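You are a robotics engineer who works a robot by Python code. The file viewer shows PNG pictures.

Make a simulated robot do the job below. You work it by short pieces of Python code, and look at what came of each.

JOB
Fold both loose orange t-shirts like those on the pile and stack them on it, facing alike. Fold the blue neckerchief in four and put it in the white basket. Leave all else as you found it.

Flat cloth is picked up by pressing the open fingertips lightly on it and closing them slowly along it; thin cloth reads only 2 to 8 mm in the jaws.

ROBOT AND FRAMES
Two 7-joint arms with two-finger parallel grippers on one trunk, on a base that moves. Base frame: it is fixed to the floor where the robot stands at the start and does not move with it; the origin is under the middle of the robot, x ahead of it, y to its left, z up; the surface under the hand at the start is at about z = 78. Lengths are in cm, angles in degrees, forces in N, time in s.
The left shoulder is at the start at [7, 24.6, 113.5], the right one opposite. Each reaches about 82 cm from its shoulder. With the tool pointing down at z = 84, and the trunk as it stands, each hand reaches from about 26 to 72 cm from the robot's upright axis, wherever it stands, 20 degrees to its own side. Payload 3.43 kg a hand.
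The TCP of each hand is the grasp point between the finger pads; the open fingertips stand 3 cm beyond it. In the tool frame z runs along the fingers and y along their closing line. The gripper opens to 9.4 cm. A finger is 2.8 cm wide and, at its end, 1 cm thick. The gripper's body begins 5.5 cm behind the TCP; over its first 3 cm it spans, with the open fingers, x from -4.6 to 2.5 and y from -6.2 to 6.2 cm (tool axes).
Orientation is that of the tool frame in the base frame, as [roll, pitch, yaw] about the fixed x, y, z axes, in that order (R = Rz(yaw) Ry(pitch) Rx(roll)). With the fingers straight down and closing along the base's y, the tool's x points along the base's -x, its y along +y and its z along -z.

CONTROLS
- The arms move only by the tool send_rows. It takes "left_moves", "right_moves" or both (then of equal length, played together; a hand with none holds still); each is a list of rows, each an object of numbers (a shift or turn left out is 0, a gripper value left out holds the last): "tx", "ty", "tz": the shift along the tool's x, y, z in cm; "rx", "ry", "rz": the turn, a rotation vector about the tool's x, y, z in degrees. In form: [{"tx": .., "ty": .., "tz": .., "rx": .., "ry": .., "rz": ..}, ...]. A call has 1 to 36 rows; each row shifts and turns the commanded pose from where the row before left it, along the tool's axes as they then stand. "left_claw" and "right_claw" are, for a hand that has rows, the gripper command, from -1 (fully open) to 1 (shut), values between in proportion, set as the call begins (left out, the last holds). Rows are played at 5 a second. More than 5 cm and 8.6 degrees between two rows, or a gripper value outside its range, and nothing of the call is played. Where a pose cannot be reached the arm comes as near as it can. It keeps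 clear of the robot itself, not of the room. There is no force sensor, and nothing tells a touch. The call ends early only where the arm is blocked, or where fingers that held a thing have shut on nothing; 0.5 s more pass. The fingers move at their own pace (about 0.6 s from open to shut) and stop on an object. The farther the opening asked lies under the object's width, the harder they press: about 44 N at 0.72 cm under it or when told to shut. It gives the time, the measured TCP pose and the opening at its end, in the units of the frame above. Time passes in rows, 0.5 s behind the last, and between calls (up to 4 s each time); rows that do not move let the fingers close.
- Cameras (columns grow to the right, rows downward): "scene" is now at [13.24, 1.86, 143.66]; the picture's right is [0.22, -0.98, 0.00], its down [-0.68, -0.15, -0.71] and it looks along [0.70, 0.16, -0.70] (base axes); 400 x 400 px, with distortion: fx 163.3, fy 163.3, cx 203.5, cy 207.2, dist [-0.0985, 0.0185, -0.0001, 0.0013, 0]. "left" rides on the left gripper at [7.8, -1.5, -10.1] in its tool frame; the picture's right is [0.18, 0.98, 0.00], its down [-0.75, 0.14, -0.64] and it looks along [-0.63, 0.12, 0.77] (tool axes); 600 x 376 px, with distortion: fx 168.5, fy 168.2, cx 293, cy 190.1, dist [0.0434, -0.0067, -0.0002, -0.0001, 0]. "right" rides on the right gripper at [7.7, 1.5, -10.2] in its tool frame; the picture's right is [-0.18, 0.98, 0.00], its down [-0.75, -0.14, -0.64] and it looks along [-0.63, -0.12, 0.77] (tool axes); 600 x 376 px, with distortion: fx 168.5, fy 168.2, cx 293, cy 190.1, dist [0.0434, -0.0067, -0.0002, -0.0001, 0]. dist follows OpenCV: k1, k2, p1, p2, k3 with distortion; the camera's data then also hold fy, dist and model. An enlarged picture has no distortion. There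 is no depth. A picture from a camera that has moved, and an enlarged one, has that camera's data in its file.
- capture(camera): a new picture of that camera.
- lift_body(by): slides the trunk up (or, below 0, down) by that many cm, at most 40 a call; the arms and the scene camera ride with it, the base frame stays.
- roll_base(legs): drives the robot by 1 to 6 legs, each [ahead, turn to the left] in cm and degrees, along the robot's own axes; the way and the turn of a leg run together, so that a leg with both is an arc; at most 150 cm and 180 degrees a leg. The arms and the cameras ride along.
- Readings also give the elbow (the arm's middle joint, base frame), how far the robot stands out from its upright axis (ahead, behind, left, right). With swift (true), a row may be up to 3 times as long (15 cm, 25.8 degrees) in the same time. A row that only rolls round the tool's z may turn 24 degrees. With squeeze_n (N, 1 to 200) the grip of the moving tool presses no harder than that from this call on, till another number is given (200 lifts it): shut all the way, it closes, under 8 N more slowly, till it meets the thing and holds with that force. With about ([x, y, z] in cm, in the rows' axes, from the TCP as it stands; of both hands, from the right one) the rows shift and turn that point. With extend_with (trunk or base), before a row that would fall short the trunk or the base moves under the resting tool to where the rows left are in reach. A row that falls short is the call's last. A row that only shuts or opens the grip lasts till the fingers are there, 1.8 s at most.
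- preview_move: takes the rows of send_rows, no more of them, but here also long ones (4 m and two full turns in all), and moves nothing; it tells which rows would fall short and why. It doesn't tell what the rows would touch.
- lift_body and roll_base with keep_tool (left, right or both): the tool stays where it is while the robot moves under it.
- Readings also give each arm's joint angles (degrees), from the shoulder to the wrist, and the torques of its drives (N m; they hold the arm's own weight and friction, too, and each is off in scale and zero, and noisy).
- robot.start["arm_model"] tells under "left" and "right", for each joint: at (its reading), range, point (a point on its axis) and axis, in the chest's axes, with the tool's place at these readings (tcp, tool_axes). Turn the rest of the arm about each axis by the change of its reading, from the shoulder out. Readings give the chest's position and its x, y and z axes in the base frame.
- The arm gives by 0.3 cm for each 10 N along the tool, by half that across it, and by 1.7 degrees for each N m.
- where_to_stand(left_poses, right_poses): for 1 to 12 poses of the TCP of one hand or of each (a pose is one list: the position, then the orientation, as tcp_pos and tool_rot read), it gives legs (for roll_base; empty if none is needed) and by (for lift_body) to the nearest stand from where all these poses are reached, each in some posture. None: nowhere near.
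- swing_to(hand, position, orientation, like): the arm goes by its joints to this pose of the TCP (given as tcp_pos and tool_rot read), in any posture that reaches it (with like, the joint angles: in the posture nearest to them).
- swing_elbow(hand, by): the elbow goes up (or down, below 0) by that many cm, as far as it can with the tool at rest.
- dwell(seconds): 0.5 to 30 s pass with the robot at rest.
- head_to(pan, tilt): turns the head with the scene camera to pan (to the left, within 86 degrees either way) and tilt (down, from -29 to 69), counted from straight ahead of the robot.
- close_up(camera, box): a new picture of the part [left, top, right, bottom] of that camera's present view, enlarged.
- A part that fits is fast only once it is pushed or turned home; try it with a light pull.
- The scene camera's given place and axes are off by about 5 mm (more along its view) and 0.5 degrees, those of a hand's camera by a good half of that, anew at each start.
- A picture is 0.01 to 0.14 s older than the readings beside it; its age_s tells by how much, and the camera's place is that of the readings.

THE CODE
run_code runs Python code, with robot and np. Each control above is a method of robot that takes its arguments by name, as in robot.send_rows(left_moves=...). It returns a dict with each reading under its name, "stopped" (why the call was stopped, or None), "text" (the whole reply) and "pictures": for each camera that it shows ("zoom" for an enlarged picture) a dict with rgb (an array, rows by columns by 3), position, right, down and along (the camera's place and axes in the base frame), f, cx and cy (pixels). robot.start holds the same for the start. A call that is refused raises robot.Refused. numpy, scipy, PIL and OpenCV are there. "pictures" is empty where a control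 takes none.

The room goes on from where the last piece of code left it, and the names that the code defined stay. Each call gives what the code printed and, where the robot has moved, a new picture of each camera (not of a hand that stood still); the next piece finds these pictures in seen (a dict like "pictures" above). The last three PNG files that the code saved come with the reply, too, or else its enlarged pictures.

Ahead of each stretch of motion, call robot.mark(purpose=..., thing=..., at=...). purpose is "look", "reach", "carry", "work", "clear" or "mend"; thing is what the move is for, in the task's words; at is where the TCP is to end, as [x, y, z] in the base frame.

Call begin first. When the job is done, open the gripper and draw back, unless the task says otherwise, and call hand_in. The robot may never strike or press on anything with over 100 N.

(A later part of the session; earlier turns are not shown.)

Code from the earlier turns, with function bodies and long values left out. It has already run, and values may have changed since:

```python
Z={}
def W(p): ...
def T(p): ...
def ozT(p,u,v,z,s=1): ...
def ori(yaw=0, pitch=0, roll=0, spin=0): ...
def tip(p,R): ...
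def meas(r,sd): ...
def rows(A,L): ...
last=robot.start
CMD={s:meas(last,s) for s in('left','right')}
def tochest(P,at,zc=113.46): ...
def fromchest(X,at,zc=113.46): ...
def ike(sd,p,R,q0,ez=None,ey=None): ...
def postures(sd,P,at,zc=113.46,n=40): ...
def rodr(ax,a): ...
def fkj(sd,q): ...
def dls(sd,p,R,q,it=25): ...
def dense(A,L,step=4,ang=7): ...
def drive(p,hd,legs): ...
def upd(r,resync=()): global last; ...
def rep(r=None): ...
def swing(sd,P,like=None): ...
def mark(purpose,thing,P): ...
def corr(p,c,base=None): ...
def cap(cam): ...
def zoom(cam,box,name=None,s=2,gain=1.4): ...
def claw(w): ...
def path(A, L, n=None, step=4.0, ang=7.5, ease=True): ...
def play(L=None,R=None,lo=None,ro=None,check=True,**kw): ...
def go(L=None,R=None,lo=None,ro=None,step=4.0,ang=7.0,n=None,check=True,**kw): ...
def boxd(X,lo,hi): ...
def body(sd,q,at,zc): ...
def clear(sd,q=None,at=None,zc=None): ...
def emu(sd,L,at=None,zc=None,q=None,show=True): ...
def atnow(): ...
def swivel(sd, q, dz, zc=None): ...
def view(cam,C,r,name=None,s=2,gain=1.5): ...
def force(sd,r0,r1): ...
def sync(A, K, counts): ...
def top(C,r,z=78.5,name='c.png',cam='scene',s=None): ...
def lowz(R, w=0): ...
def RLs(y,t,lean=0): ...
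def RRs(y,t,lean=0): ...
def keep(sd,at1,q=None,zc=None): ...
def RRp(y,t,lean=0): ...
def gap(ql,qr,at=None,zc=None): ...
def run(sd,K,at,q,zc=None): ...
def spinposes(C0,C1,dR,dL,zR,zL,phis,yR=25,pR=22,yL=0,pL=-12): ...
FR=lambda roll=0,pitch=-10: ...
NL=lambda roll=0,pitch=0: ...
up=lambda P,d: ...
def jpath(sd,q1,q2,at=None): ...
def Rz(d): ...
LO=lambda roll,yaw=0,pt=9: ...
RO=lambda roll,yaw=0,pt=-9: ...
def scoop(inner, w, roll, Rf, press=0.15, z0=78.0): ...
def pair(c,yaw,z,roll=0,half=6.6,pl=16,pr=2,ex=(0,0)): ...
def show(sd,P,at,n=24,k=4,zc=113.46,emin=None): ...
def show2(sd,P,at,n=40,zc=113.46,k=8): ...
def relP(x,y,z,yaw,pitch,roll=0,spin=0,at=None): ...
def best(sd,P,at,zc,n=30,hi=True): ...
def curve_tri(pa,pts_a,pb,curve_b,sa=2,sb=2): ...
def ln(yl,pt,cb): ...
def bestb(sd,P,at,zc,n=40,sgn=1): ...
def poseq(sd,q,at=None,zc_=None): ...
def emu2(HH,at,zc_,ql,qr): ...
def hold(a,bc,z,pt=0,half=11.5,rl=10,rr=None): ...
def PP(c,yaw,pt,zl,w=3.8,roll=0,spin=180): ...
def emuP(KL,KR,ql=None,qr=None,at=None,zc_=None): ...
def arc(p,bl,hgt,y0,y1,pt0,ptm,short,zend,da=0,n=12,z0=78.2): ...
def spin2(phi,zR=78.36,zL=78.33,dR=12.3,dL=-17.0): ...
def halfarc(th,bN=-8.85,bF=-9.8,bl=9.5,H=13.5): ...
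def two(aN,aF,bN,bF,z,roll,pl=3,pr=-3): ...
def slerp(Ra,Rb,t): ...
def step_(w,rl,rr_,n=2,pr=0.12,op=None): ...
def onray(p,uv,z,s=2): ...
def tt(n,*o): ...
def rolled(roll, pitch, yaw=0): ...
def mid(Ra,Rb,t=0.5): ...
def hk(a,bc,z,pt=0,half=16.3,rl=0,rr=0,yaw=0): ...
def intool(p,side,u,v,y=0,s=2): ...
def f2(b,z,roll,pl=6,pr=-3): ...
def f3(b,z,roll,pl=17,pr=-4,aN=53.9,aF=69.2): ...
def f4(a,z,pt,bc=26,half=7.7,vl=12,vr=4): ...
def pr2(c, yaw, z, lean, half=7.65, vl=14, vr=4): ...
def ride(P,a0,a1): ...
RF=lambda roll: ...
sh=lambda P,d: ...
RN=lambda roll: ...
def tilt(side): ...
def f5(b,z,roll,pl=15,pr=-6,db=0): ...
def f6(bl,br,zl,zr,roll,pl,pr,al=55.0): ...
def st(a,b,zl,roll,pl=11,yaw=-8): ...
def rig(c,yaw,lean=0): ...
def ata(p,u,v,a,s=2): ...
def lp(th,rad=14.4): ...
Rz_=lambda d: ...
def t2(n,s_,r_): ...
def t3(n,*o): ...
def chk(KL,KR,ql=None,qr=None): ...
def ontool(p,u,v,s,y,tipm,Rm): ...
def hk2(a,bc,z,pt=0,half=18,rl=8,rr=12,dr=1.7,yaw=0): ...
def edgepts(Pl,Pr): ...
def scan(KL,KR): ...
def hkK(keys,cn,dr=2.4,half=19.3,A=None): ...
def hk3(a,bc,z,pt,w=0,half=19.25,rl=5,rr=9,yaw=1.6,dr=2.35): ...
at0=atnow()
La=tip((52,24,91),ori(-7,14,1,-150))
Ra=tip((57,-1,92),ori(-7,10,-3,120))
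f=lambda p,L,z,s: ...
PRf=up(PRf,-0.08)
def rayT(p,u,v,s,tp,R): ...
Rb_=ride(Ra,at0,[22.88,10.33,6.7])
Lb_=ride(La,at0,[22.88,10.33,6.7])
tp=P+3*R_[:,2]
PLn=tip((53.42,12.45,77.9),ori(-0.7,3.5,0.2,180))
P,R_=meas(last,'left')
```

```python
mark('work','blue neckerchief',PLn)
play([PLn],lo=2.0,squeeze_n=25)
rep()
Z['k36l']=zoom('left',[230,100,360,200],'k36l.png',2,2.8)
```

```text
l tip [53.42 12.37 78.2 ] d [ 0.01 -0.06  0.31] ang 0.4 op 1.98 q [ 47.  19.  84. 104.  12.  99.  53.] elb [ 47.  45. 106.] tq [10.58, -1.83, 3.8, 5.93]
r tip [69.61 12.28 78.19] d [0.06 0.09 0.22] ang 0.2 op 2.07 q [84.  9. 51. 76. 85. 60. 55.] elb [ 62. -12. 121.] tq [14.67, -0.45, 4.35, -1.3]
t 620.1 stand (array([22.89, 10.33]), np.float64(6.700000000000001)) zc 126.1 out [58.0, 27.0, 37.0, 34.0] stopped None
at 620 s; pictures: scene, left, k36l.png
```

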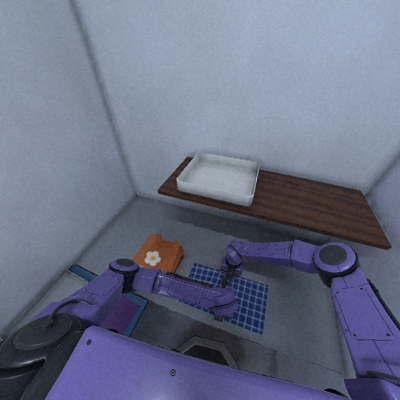

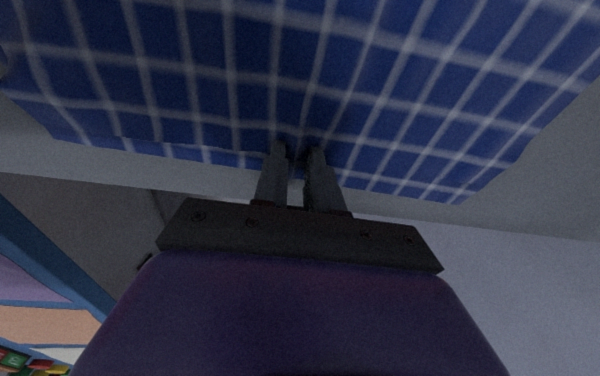

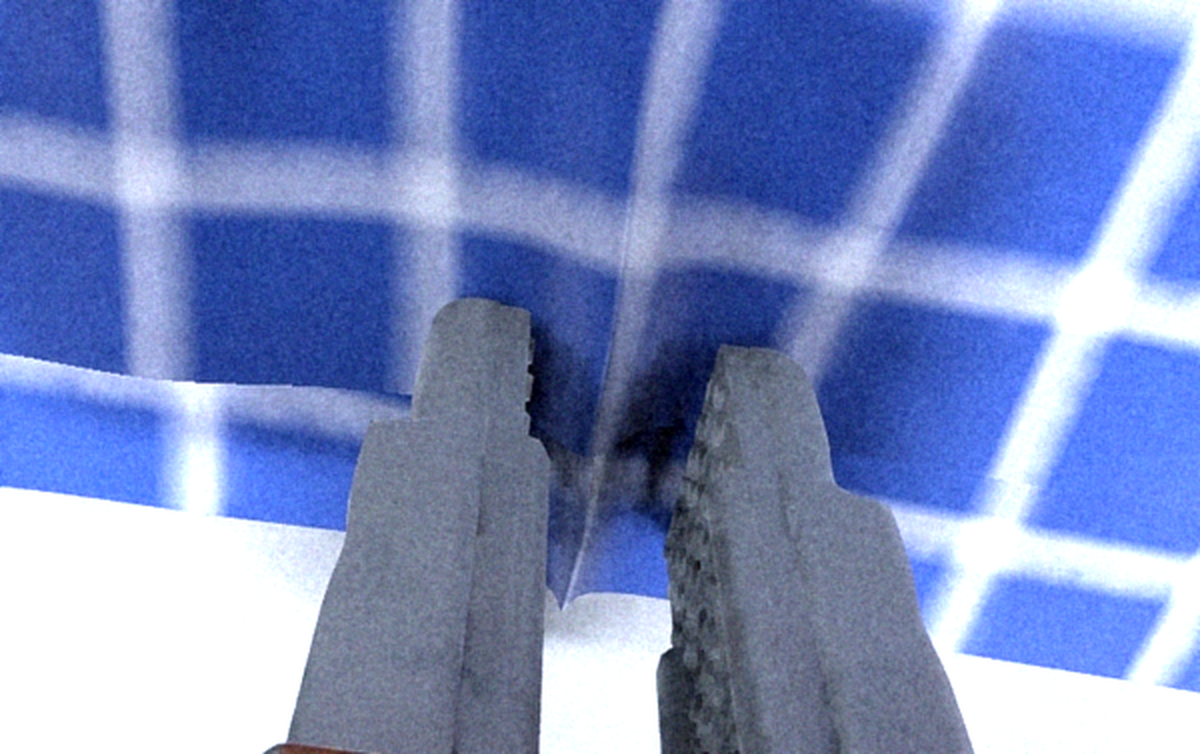

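```python
play([PLn],[PRf],lo=0,ro=0,squeeze_n=30)
rep()
Z['k37l']=zoom('left',[230,100,360,200],'k37l.png',2,2.8)
Z['k37r']=zoom('right',[230,100,360,200],'k37r.png',2,2.6)
```

```text
l tip [53.43 12.38 78.2 ] d [ 0.02 -0.06  0.31] ang 0.4 op 0.27 q [ 47.  19.  84. 104.  12.  99.  53.] elb [ 47.  45. 106.] tq [9.54, -1.36, 3.46, 6.03]
r tip [69.64 12.29 78.19] d [0.09 0.1  0.22] ang 0.2 op 0.19 q [84.  9. 51. 75. 85. 60. 54.] elb [ 62. -12. 121.] tq [15.1, -1.31, 4.53, -1.26]
t 621.7 stand (array([22.89, 10.33]), np.float64(6.700000000000001)) zc 126.1 out [58.0, 27.0, 37.0, 34.0] stopped None
at 622 s; pictures: scene, right, left, k37l.png, k37r.png
```

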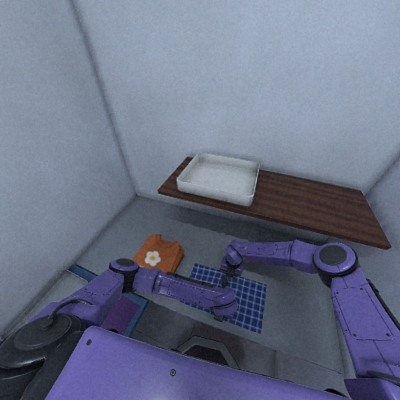

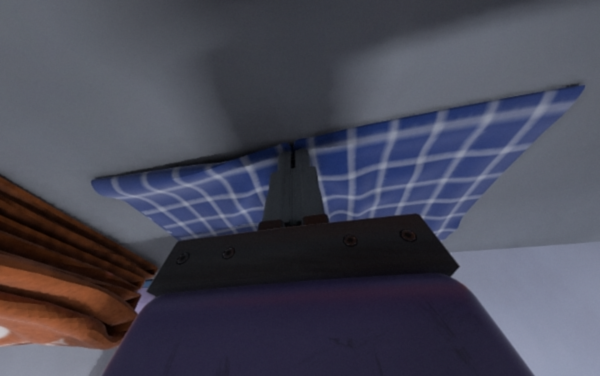

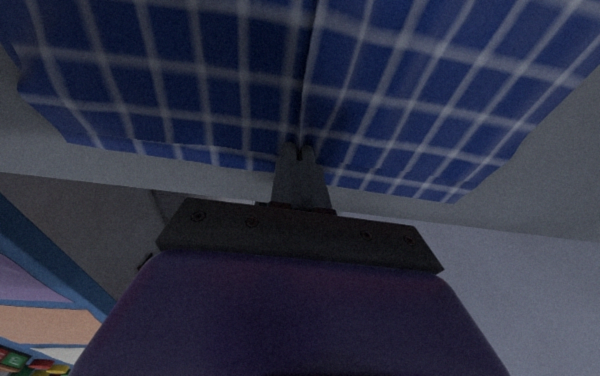

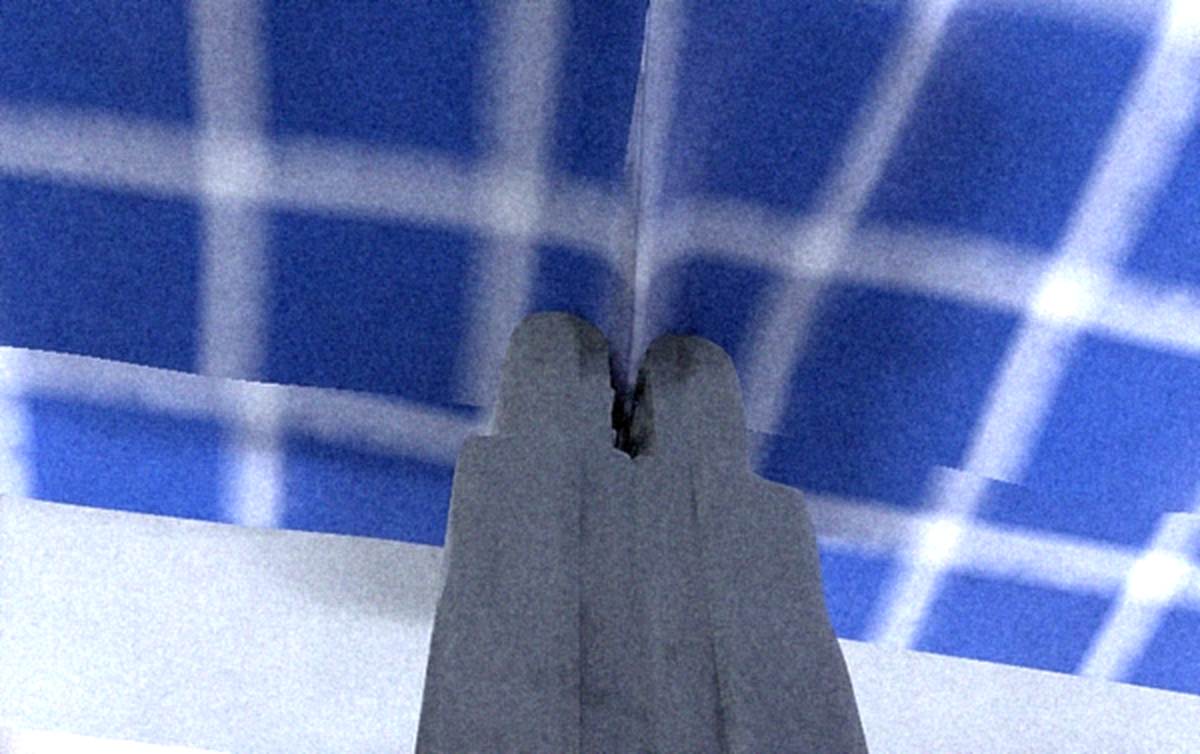

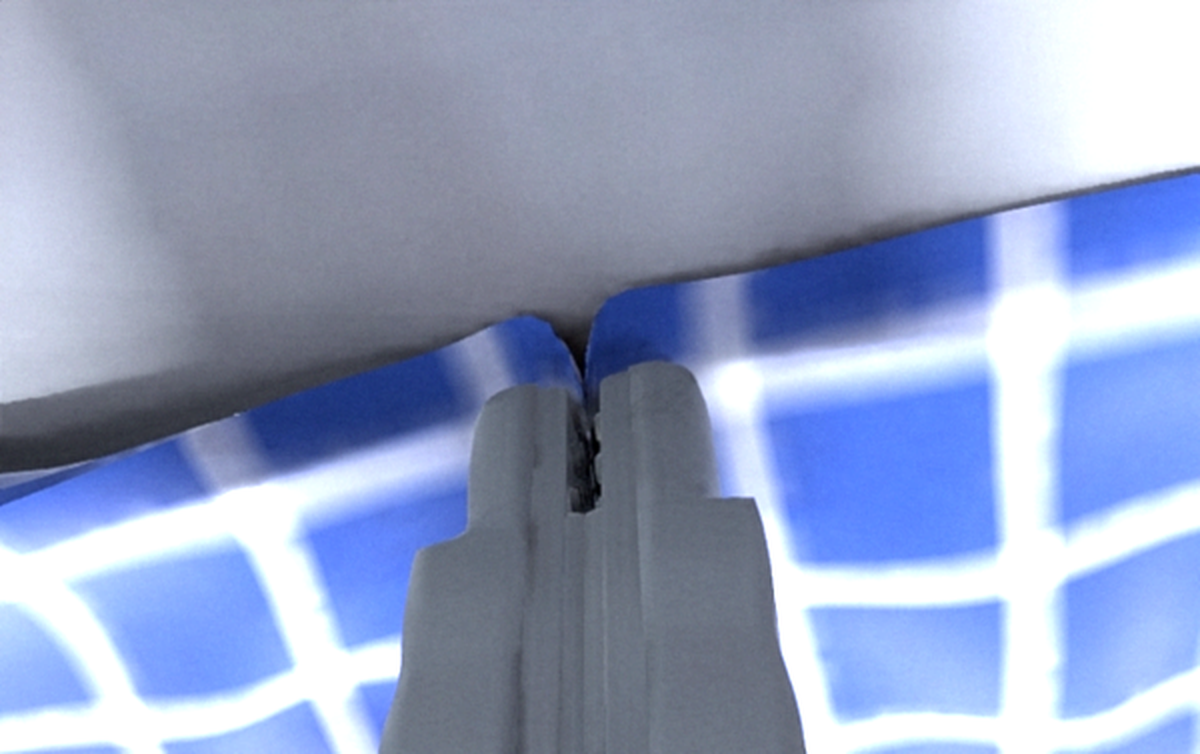

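```python
P0L=tip((53.42,12.42,78.2),CMD['left'][1]); P0R=tip((69.55,12.22,78.2),CMD['right'][1])
c0=np.array([61.5,12.32,78.2]); yaw0=-0.7
K1=rig((61.3,12.32,85),-0.7,0)
KL=sync(CMD['left'],[K1[0]],[5]); KR=sync(CMD['right'],[K1[1]],[5])
chk(KL,KR)
mark('work','blue neckerchief',K1[0])
play(KL,KR)
rep()
Z['k38l']=zoom('left',[130,60,470,230],'k38l.png',2,2.6)
Z['k38r']=zoom('right',[130,60,470,230],'k38r.png',2,2.4)
Z['k38s']=view('scene',(61,12.5,80),22,'k38s.png',3,1.7)
```

```text
wall 16.4 gap 3.3 shelf 4.4 err 0.0 [ 54.  21.  86. 114.  14. 108.  53.] [94. 12. 53. 85. 86. 65. 56.]
l tip [53.36 12.47 85.01] d [0.15 0.06 0.02] ang 0.5 op 0.27 q [ 54.  20.  86. 114.  14. 108.  52.] elb [ 49.  46. 109.] tq [13.24, -1.69, 5.47, 6.19]
r tip [69.48 12.23 85.01] d [0.14 0.02 0.01] ang 0.2 op 0.19 q [94. 13. 53. 86. 86. 65. 55.] elb [ 62. -14. 126.] tq [16.55, -0.34, 6.14, -2.05]
t 623.3 stand (array([22.89, 10.33]), np.float64(6.700000000000001)) zc 125.96 out [58.0, 27.0, 37.0, 36.0] stopped None
at 623 s; pictures: scene, right, left, k38l.png, k38r.png, k38s.png
```

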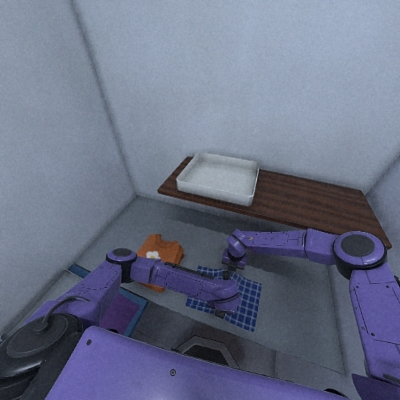

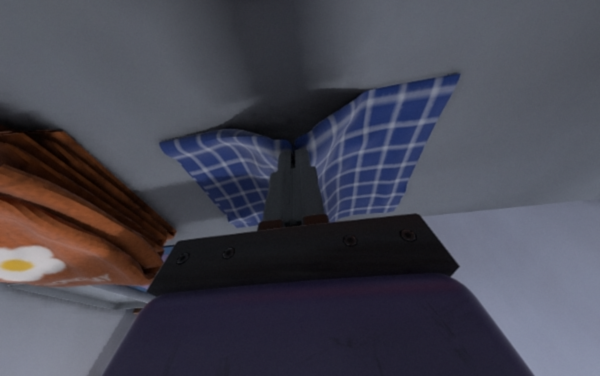

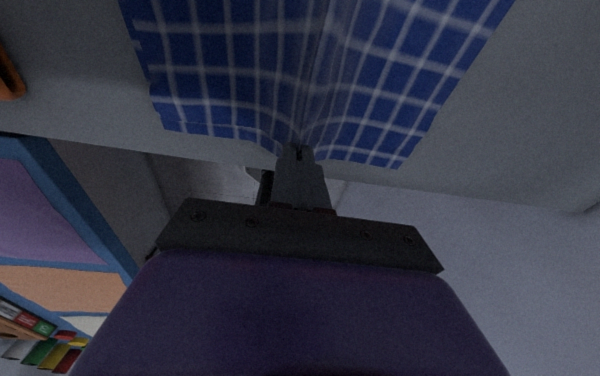

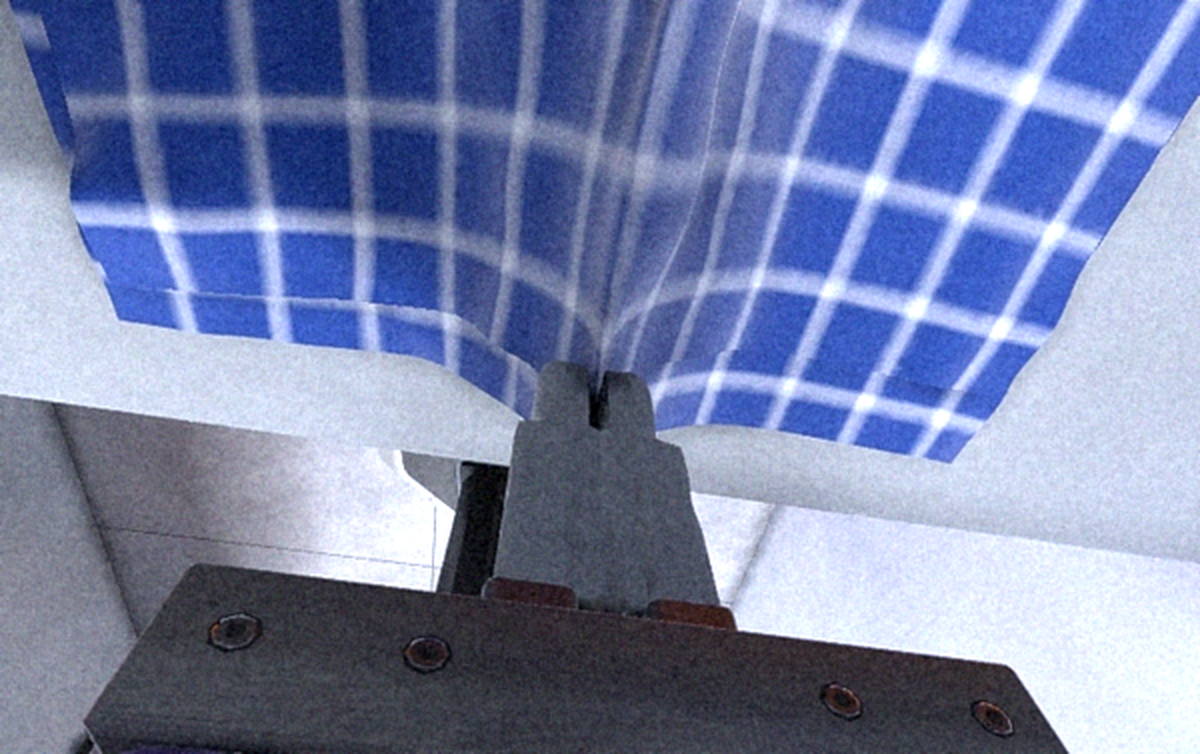

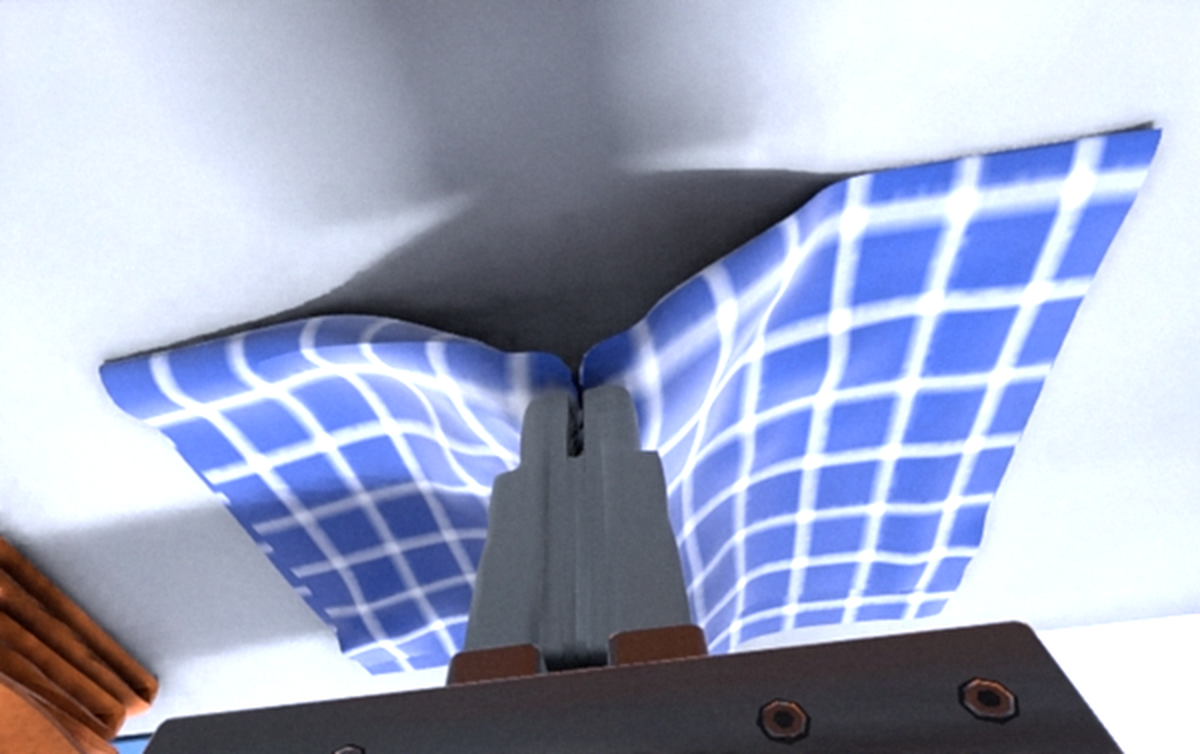

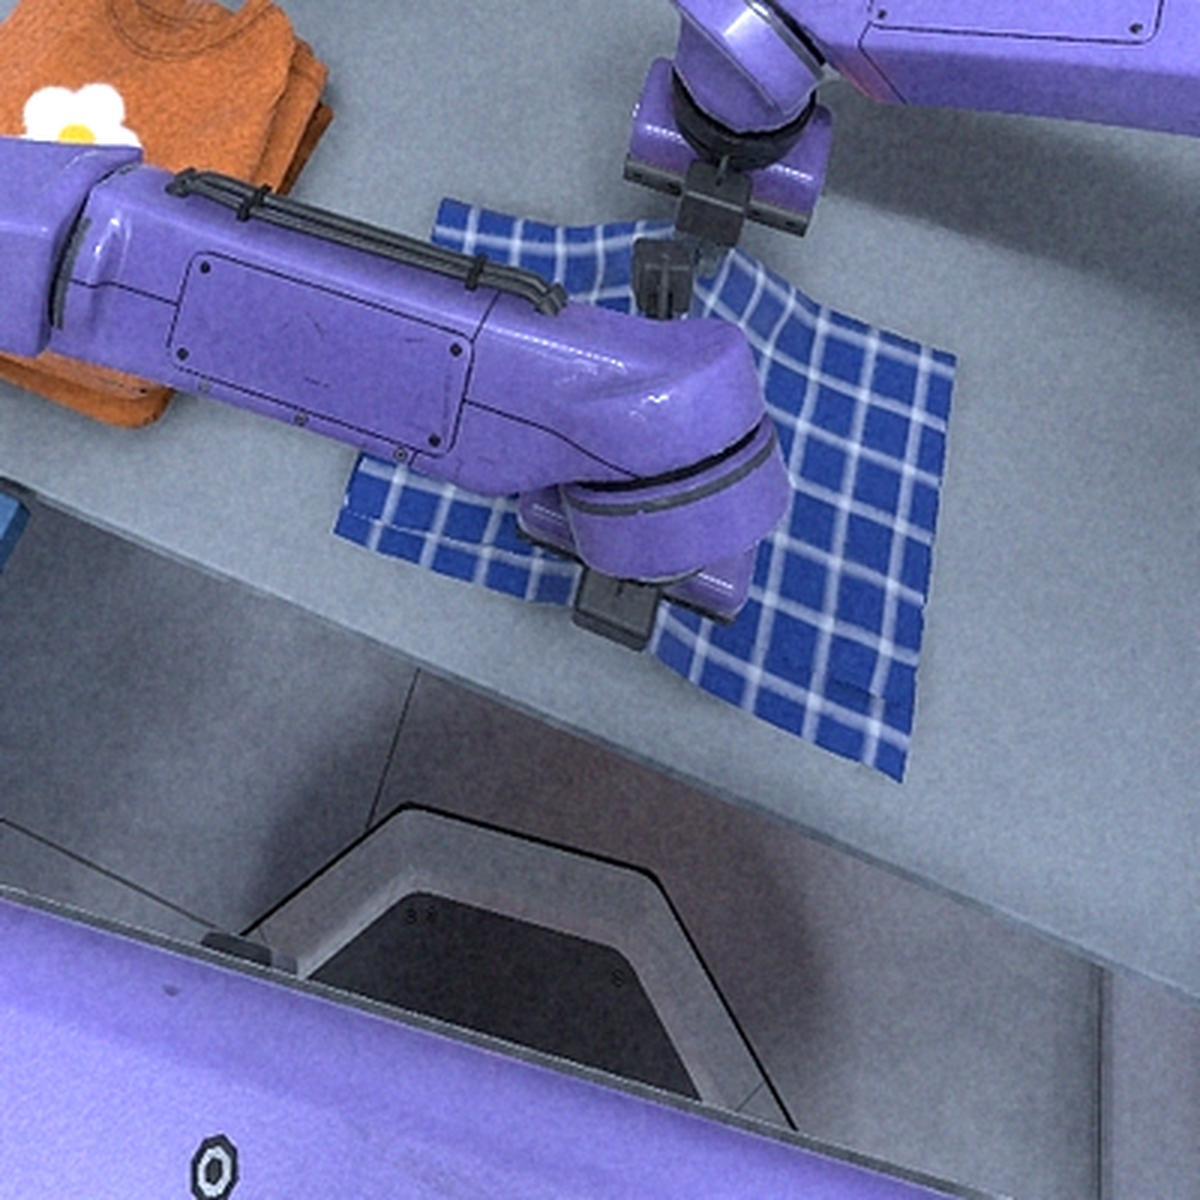

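```python
keys=[((60.3,14.3,93),-25,0),((62,16,101),-62,2),((63.5,19,115),-88,8),((66,24,133),-90,20),((71,25.8,141),-90,28)]
KK=[rig(*k) for k in keys]; cn=[5,6,5,5,3]
KL=sync(CMD['left'],[k[0] for k in KK],cn); KR=sync(CMD['right'],[k[1] for k in KK],cn)
ql,qr=emuP(KL,KR)
print(robot.preview_move(left_moves=rows(CMD['left'],KL),right_moves=rows(CMD['right'],KR))['text'])
d=[round(float(np.linalg.norm(a[0]+3*a[1][:,2]-b[0]-3*b[1][:,2])),2) for a,b in zip(KL,KR)]; print(d)
```

```text
[53. 14. 87.] [ 56.  23.  86. 118.  16. 109.  48.] | [69. 12. 87.] [96. 14. 54. 89. 86. 66. 61.] gap 3.1 shelf 19.5 4.1 wall 15.4 [0.0, 0.0]
[53. 15. 88.] [ 59.  26.  87. 121.  18. 110.  44.] | [69. 12. 88.] [98. 16. 54. 92. 86. 67. 67.] gap 3.1 shelf 18.7 3.4 wall 14.5 [0.0, 0.0]
[53. 16. 90.] [ 61.  28.  87. 124.  21. 110.  39.] | [68. 11. 90.] [100.  17.  55.  95.  86.  67.  72.] gap 3.1 shelf 17.9 3.0 wall 13.7 [0.0, 0.0]
[53. 17. 92.] [ 64.  31.  88. 127.  24. 110.  34.] | [68. 11. 92.] [102.  19.  55.  97.  87.  68.  77.] gap 3.1 shelf 17.3 2.9 wall 12.8 [0.0, 0.0]
[53. 18. 93.] [ 66.  33.  88. 130.  26. 110.  29.] | [68. 11. 93.] [104.  21.  56. 100.  87.  69.  82.] gap 3.3 shelf 16.9 3.2 wall 12.0 [0.0, 0.0]
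[53. 19. 94.] [ 68.  36.  89. 131.  29. 109.  23.] | [67. 11. 94.] [106.  22.  56. 103.  86.  69.  89.] gap 3.3 shelf 16.6 3.7 wall 11.1 [0.0, 0.0]
[54. 20. 96.] [ 71.  38.  90. 132.  32. 108.  15.] | [67. 10. 96.] [108.  24.  57. 105.  86.  69.  96.] gap 3.2 shelf 16.0 4.3 wall 10.2 [0.0, 0.0]
[55. 21. 97.] [ 73.  40.  90. 132.  36. 107.   8.] | [67. 10. 97.] [110.  26.  57. 108.  86.  70. 103.] gap 3.1 shelf 15.3 3.9 wall 9.3 [0.0, 0.0]
[56. 21. 98.] [ 76.  42.  91. 132.  39. 106.  -0.] | [66.  9. 98.] [112.  28.  57. 110.  85.  70. 109.] gap 3.2 shelf 14.6 3.9 wall 8.4 [0.0, 0.0]
[57. 22. 99.] [ 78.  43.  92. 131.  42. 106.  -9.] | [66.  9. 99.] [114.  29.  58. 112.  85.  71. 116.] gap 3.2 shelf 13.9 4.2 wall 7.7 [0.0, 0.0]
[ 58.  23. 101.] [ 81.  45.  93. 130.  46. 106. -17.] | [ 66.   9. 101.] [116.  30.  59. 114.  86.  73. 122.] gap 3.3 shelf 13.6 5.0 wall 7.1 [0.0, 0.0]
[ 59.  24. 103.] [ 84.  46.  94. 129.  49. 107. -25.] | [ 65.   9. 103.] [119.  31.  60. 116.  85.  74. 129.] gap 3.3 shelf 12.6 5.8 wall 6.6 [0.0, 0.0]
[ 60.  25. 106.] [ 88.  47.  95. 128.  52. 108. -33.] | [ 65.   9. 106.] [122.  32.  62. 118.  86.  76. 134.] gap 3.1 shelf 11.5 6.5 wall 6.3 [0.0, 0.0]
[ 61.  25. 109.] [ 92.  48.  96. 127.  55. 110. -41.] | [ 64.  10. 109.] [125.  32.  64. 119.  87.  79. 140.] gap 3.0 shelf 10.8 7.8 wall 6.2 [0.0, 0.0]
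[ 62.  26. 112.] [ 96.  49.  97. 125.  58. 112. -50.] | [ 64.  10. 112.] [128.  32.  67. 119.  89.  82. 144.] gap 3.0 shelf 11.1 9.6 wall 6.3 [0.0, 0.0]
[ 63.  27. 115.] [100.  49.  98. 122.  60. 115. -59.] | [ 64.  11. 115.] [131.  31.  69. 118.  90.  85. 148.] gap 3.3 shelf 12.2 11.8 wall 6.6 [0.0, 0.0]
[ 64.  28. 118.] [104.  50. 100. 121.  61. 117. -62.] | [ 64.  12. 118.] [135.  30.  71. 116.  92.  88. 147.] gap 3.4 shelf 14.5 14.5 wall 7.1 [0.0, 0.0]
[ 64.  29. 122.] [109.  51. 101. 119.  62. 120. -67.] | [ 64.  13. 122.] [138.  28.  73. 112.  93.  92. 145.] gap 3.4 shelf 17.4 17.6 wall 8.0 [0.0, 0.0]
[ 65.  30. 126.] [114.  51. 102. 115.  62. 123. -72.] | [ 65.  14. 126.] [141.  25.  75. 107.  93.  95. 142.] gap 3.4 shelf 20.7 20.8 wall 9.3 [0.0, 0.0]
[ 65.  31. 130.] [118.  51. 102. 112.  62. 126. -76.] | [ 65.  15. 130.] [144.  22.  76. 101.  94.  99. 139.] gap 3.3 shelf 24.0 24.1 wall 10.6 [0.0, 0.0]
[ 66.  32. 133.] [122.  50. 101. 107.  62. 128. -81.] | [ 66.  16. 133.] [147.  19.  76.  95.  93. 101. 136.] gap 3.3 shelf 26.8 27.0 wall 12.0 [0.0, 0.0]
[ 67.  33. 136.] [125.  49. 101. 103.  60. 129. -85.] | [ 67.  17. 136.] [148.  16.  76.  89.  92. 103. 132.] gap 3.3 shelf 29.2 29.4 wall 13.2 [0.0, 0.0]
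[ 69.  33. 139.] [127.  46. 100.  97.  59. 128. -88.] | [ 69.  17. 139.] [150.  13.  75.  83.  91. 105. 127.] gap 3.3 shelf 31.0 31.1 wall 14.7 [0.0, 0.0]
[ 71.  34. 141.] [129.  44. 100.  91.  58. 127. -91.] | [ 71.  18. 141.] [150.  10.  73.  75.  90. 106. 123.] gap 3.3 shelf 32.1 32.2 wall 16.3 [0.0, 0.0]
every row is in reach
[15.96, 15.86, 15.85, 15.94, 16.13, 16.23, 16.16, 16.04, 15.98, 16.01, 16.13, 16.14, 16.02, 15.92, 15.94, 16.13, 16.31, 16.34, 16.27, 16.18, 16.13, 16.13, 16.13, 16.13]
at 623 s; pictures: scene
```

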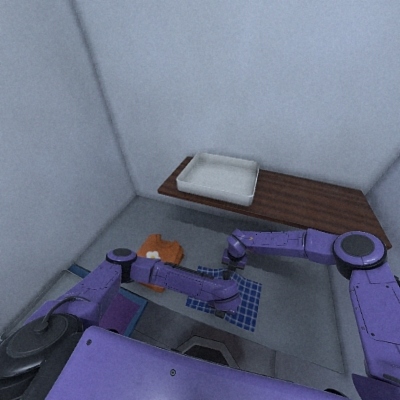

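```python
from scipy.interpolate import PchipInterpolator
def rigpath(start,keys,cn):
    V=np.array([[*k[0],k[1],k[2]] for k in [start]+keys],float); t=np.r_[0,np.cumsum(cn)]
    U=PchipInterpolator(t,V)(np.arange(1,t[-1]+1)); K=[rig(u[:3],u[3],u[4]) for u in U]
    return [k[0] for k in K],[k[1] for k in K]
keys=[((60.2,14,93),-22,0),((62,16,101),-62,2),((63.5,19,115),-88,8),((66,24,133),-90,20),((71,25.8,141),-90,28)]
KL,KR=rigpath(((61.3,12.32,85),-0.7,0),keys,[6,7,6,6,4])
chk(KL,KR)
mark('carry','blue neckerchief',KL[-1])
play(KL,KR)
rep()
Z['k39s']=view('scene',(72,26,131),15,'k39s.png',3,1.4)
Z['k39l']=zoom('left',[150,0,450,200],'k39l.png',2,2.2)
Z['k39r']=zoom('right',[150,40,450,230],'k39r.png',2,2.0)
```

```text
wall 6.1 gap 3.3 shelf 2.9 err 0.0 [129.  44. 100.  91.  58. 127. -91.] [150.  10.  73.  75.  90. 106. 123.]
l tip [ 71.21  33.97 140.92] d [ 0.22  0.08 -0.07] ang 0.3 op 0.27 q [128.  43.  99.  90.  58. 127. -91.] elb [ 43.  55. 141.] tq [14.91, -1.13, 5.55, -3.04]
r tip [ 71.15  17.67 141.01] d [ 0.15 -0.08  0.01] ang 0.2 op 0.19 q [151.  11.  72.  76.  91. 105. 123.] elb [ 48. -14. 151.] tq [11.37, 4.59, 3.83, -6.83]
t 629.9 stand (array([22.89, 10.33]), np.float64(6.700000000000001)) zc 126.01 out [52.0, 27.0, 49.0, 34.0] stopped None
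at 631 s; pictures: scene, right, left, k39s.png, k39l.png, k39r.png
```

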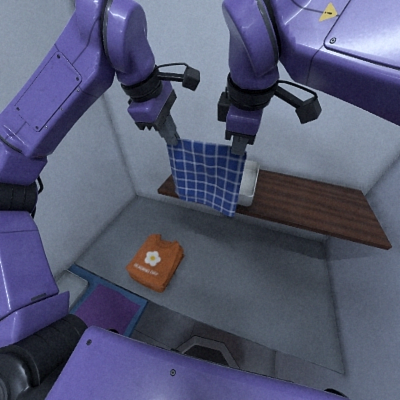

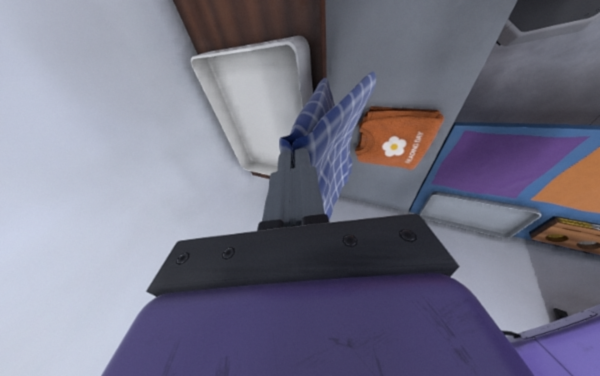

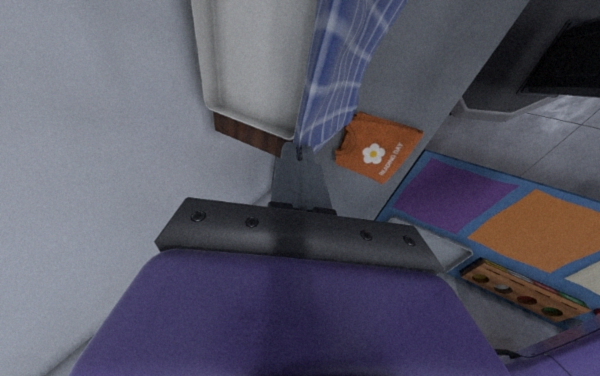

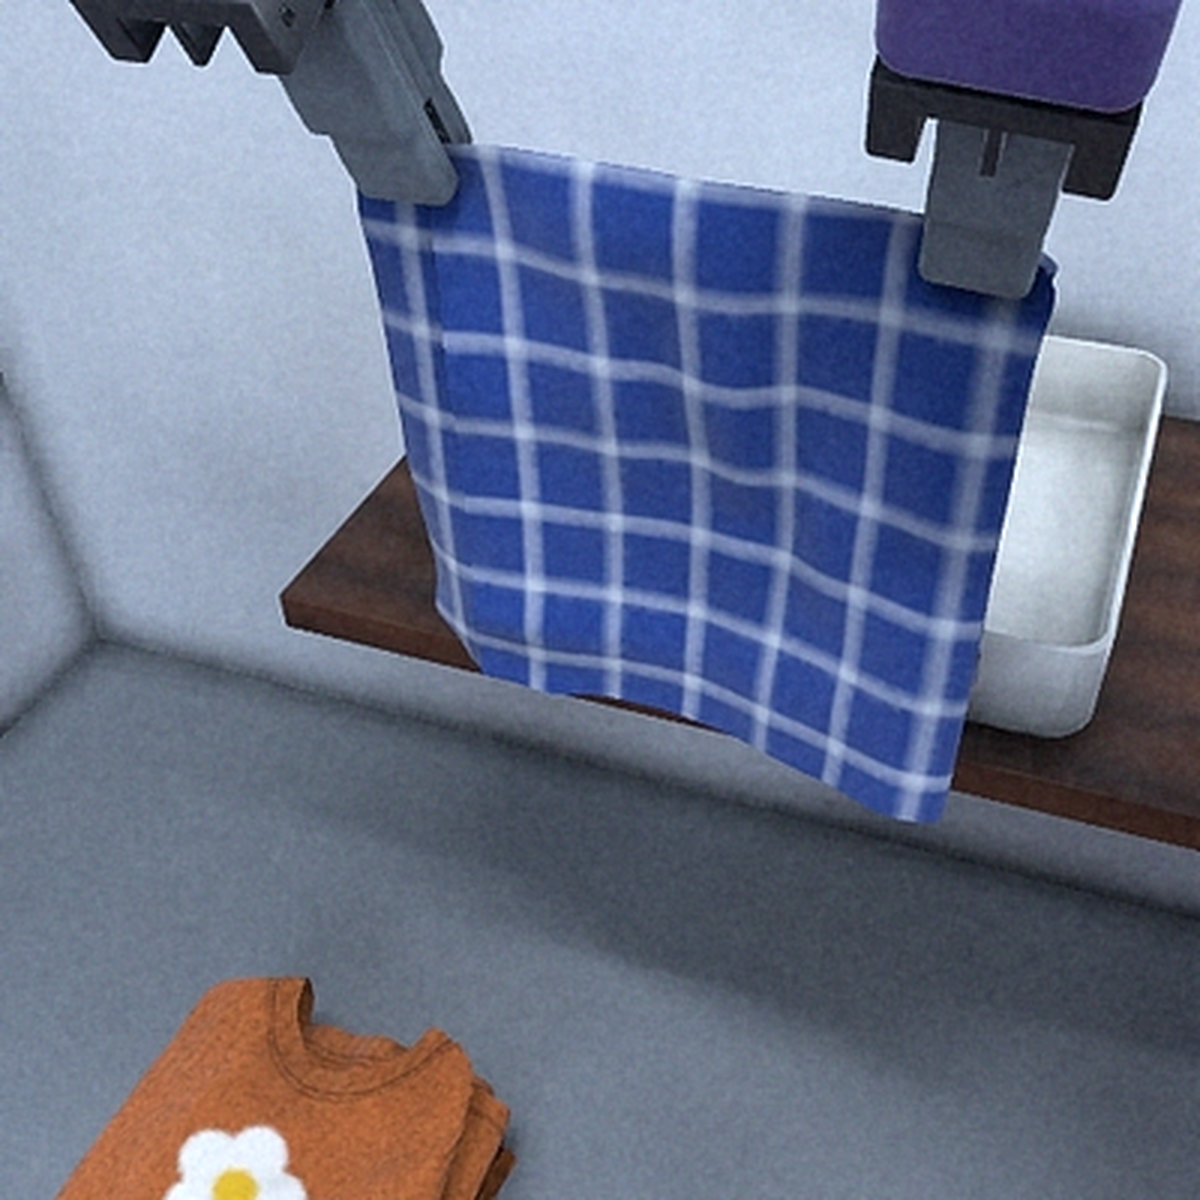

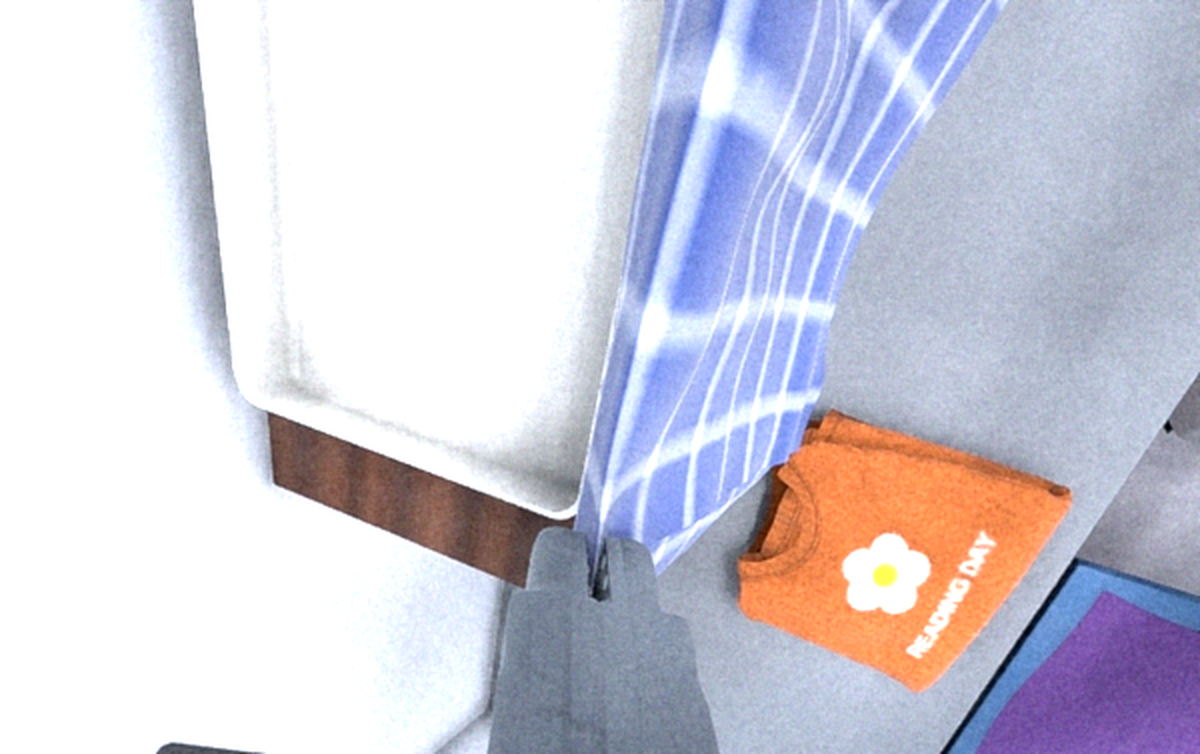

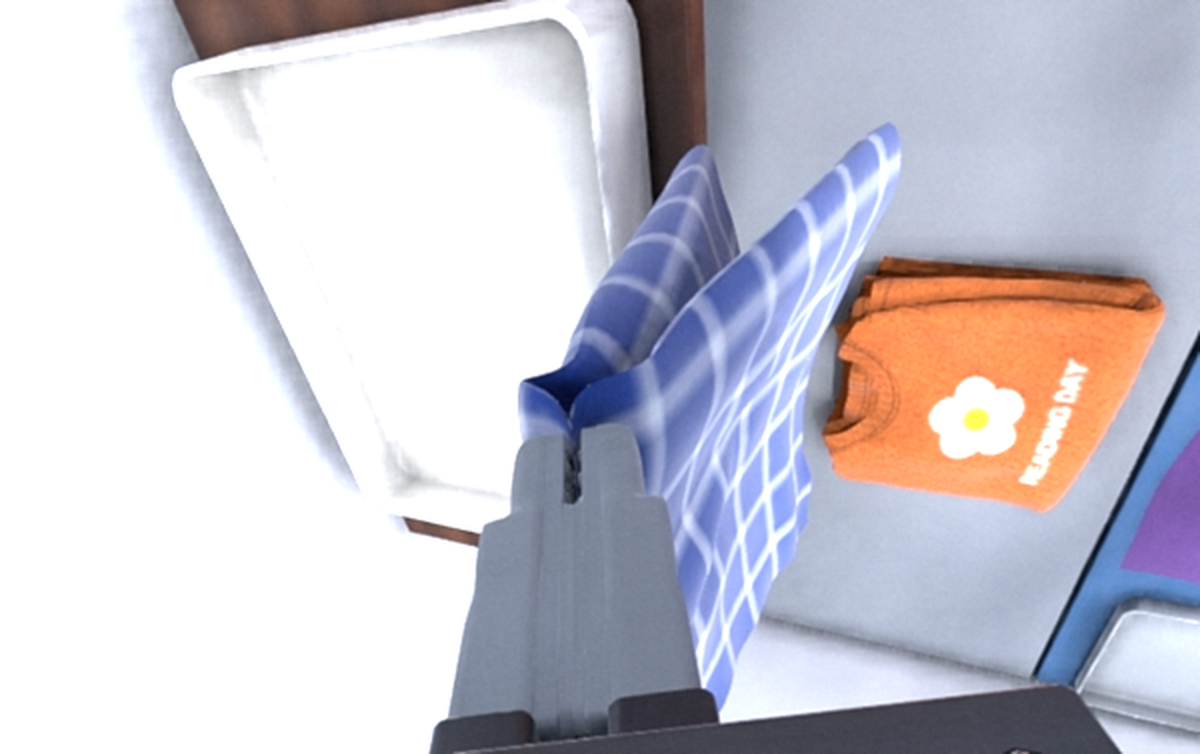

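```python
S0=((71,25.8,141),-90,28)
for le in (28,33,38):
    keys=[((74,25.8,137.6),-90,28),((82,25.8,136),-90,30),((89,25.8,129.5),-90,le-2),((94.5,25.8,123),-90,le),((99,25.8,119.4),-90,le)]
    KL,KR=rigpath(S0,keys,[3,4,5,4,4])
    print(le,robot.preview_move(left_moves=rows(CMD['left'],KL),right_moves=rows(CMD['right'],KR))['text'][:200],end=' '); chk(KL,KR)
B=Z['k30b']
print([np.round(ozT(B,*uv,z,2),1) for uv,z in [((420,545),116.8),((420,545),117.2)]])
```

```text
28 left hand would fall short: row 20 (row 20: the arm is stretched; short by 0.6 cm and 0.0 degrees; no clear posture reaches the last pose from here; it does with the base 10.0 cm ahead and 0.0 to the  wall 16.0 gap 3.3 shelf 6.9 err 1.0 [ 100.    2.   98.   17.   58.   88. -108.] [107. -14.  52.  14. 101.  80. 100.]
33 every row is in reach wall 16.0 gap 3.3 shelf 6.4 err 0.1 [ 98.  12. 100.  36.  54.  83. -97.] [104. -16.  63.  11.  86.  80. 100.]
38 every row is in reach wall 16.0 gap 3.3 shelf 5.6 err 0.0 [ 95.  18. 101.  48.  51.  79. -89.] [110.  -5.  63.  36.  81.  70. 118.]
[array([ 79.6,  23.5, 116.8]), array([ 79.1,  23.4, 117.2])]
at 631 s; pictures: scene
```

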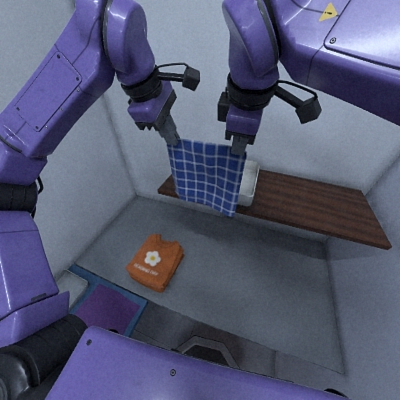

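```python
keys=[((74,25.8,137.6),-90,28),((82,25.8,136),-90,30),((89,25.8,129.8),-90,35),((94.5,25.8,123.5),-90,39),((98,25.8,120.3),-90,40)]
KL,KR=rigpath(S0,keys,[3,5,6,5,4])
chk(KL,KR)
mark('carry','blue neckerchief',KL[-1])
play(KL,KR)
rep()
Z['k40s']=view('scene',(92,26,119),16,'k40s.png',3,1.3)
Z['k40l']=zoom('left',[220,0,560,220],'k40l.png',2,1.6)
Z['k40r']=zoom('right',[200,40,560,270],'k40r.png',2,1.6)
```

```text
wall 16.0 gap 3.3 shelf 6.2 err 0.0 [ 95.  23. 101.  56.  50.  78. -85.] [114.  -1.  62.  45.  79.  69. 125.]
l tip [ 98.18  33.91 120.17] d [ 0.18  0.03 -0.13] ang 0.2 op 0.27 q [ 96.  22. 100.  55.  51.  77. -85.] elb [ 54.  47. 129.] tq [23.83, 1.22, 5.95, 1.45]
r tip [ 98.07  17.69 120.28] d [ 0.07 -0.05 -0.02] ang 0.1 op 0.19 q [114.   0.  63.  47.  77.  69. 125.] elb [ 59.  -7. 136.] tq [20.7, 2.72, 4.02, -5.32]
t 636.3 stand (array([22.89, 10.33]), np.float64(6.700000000000001)) zc 125.97 out [78.0, 27.0, 40.0, 31.0] stopped None
at 637 s; pictures: scene, right, left, k40s.png, k40l.png, k40r.png
```

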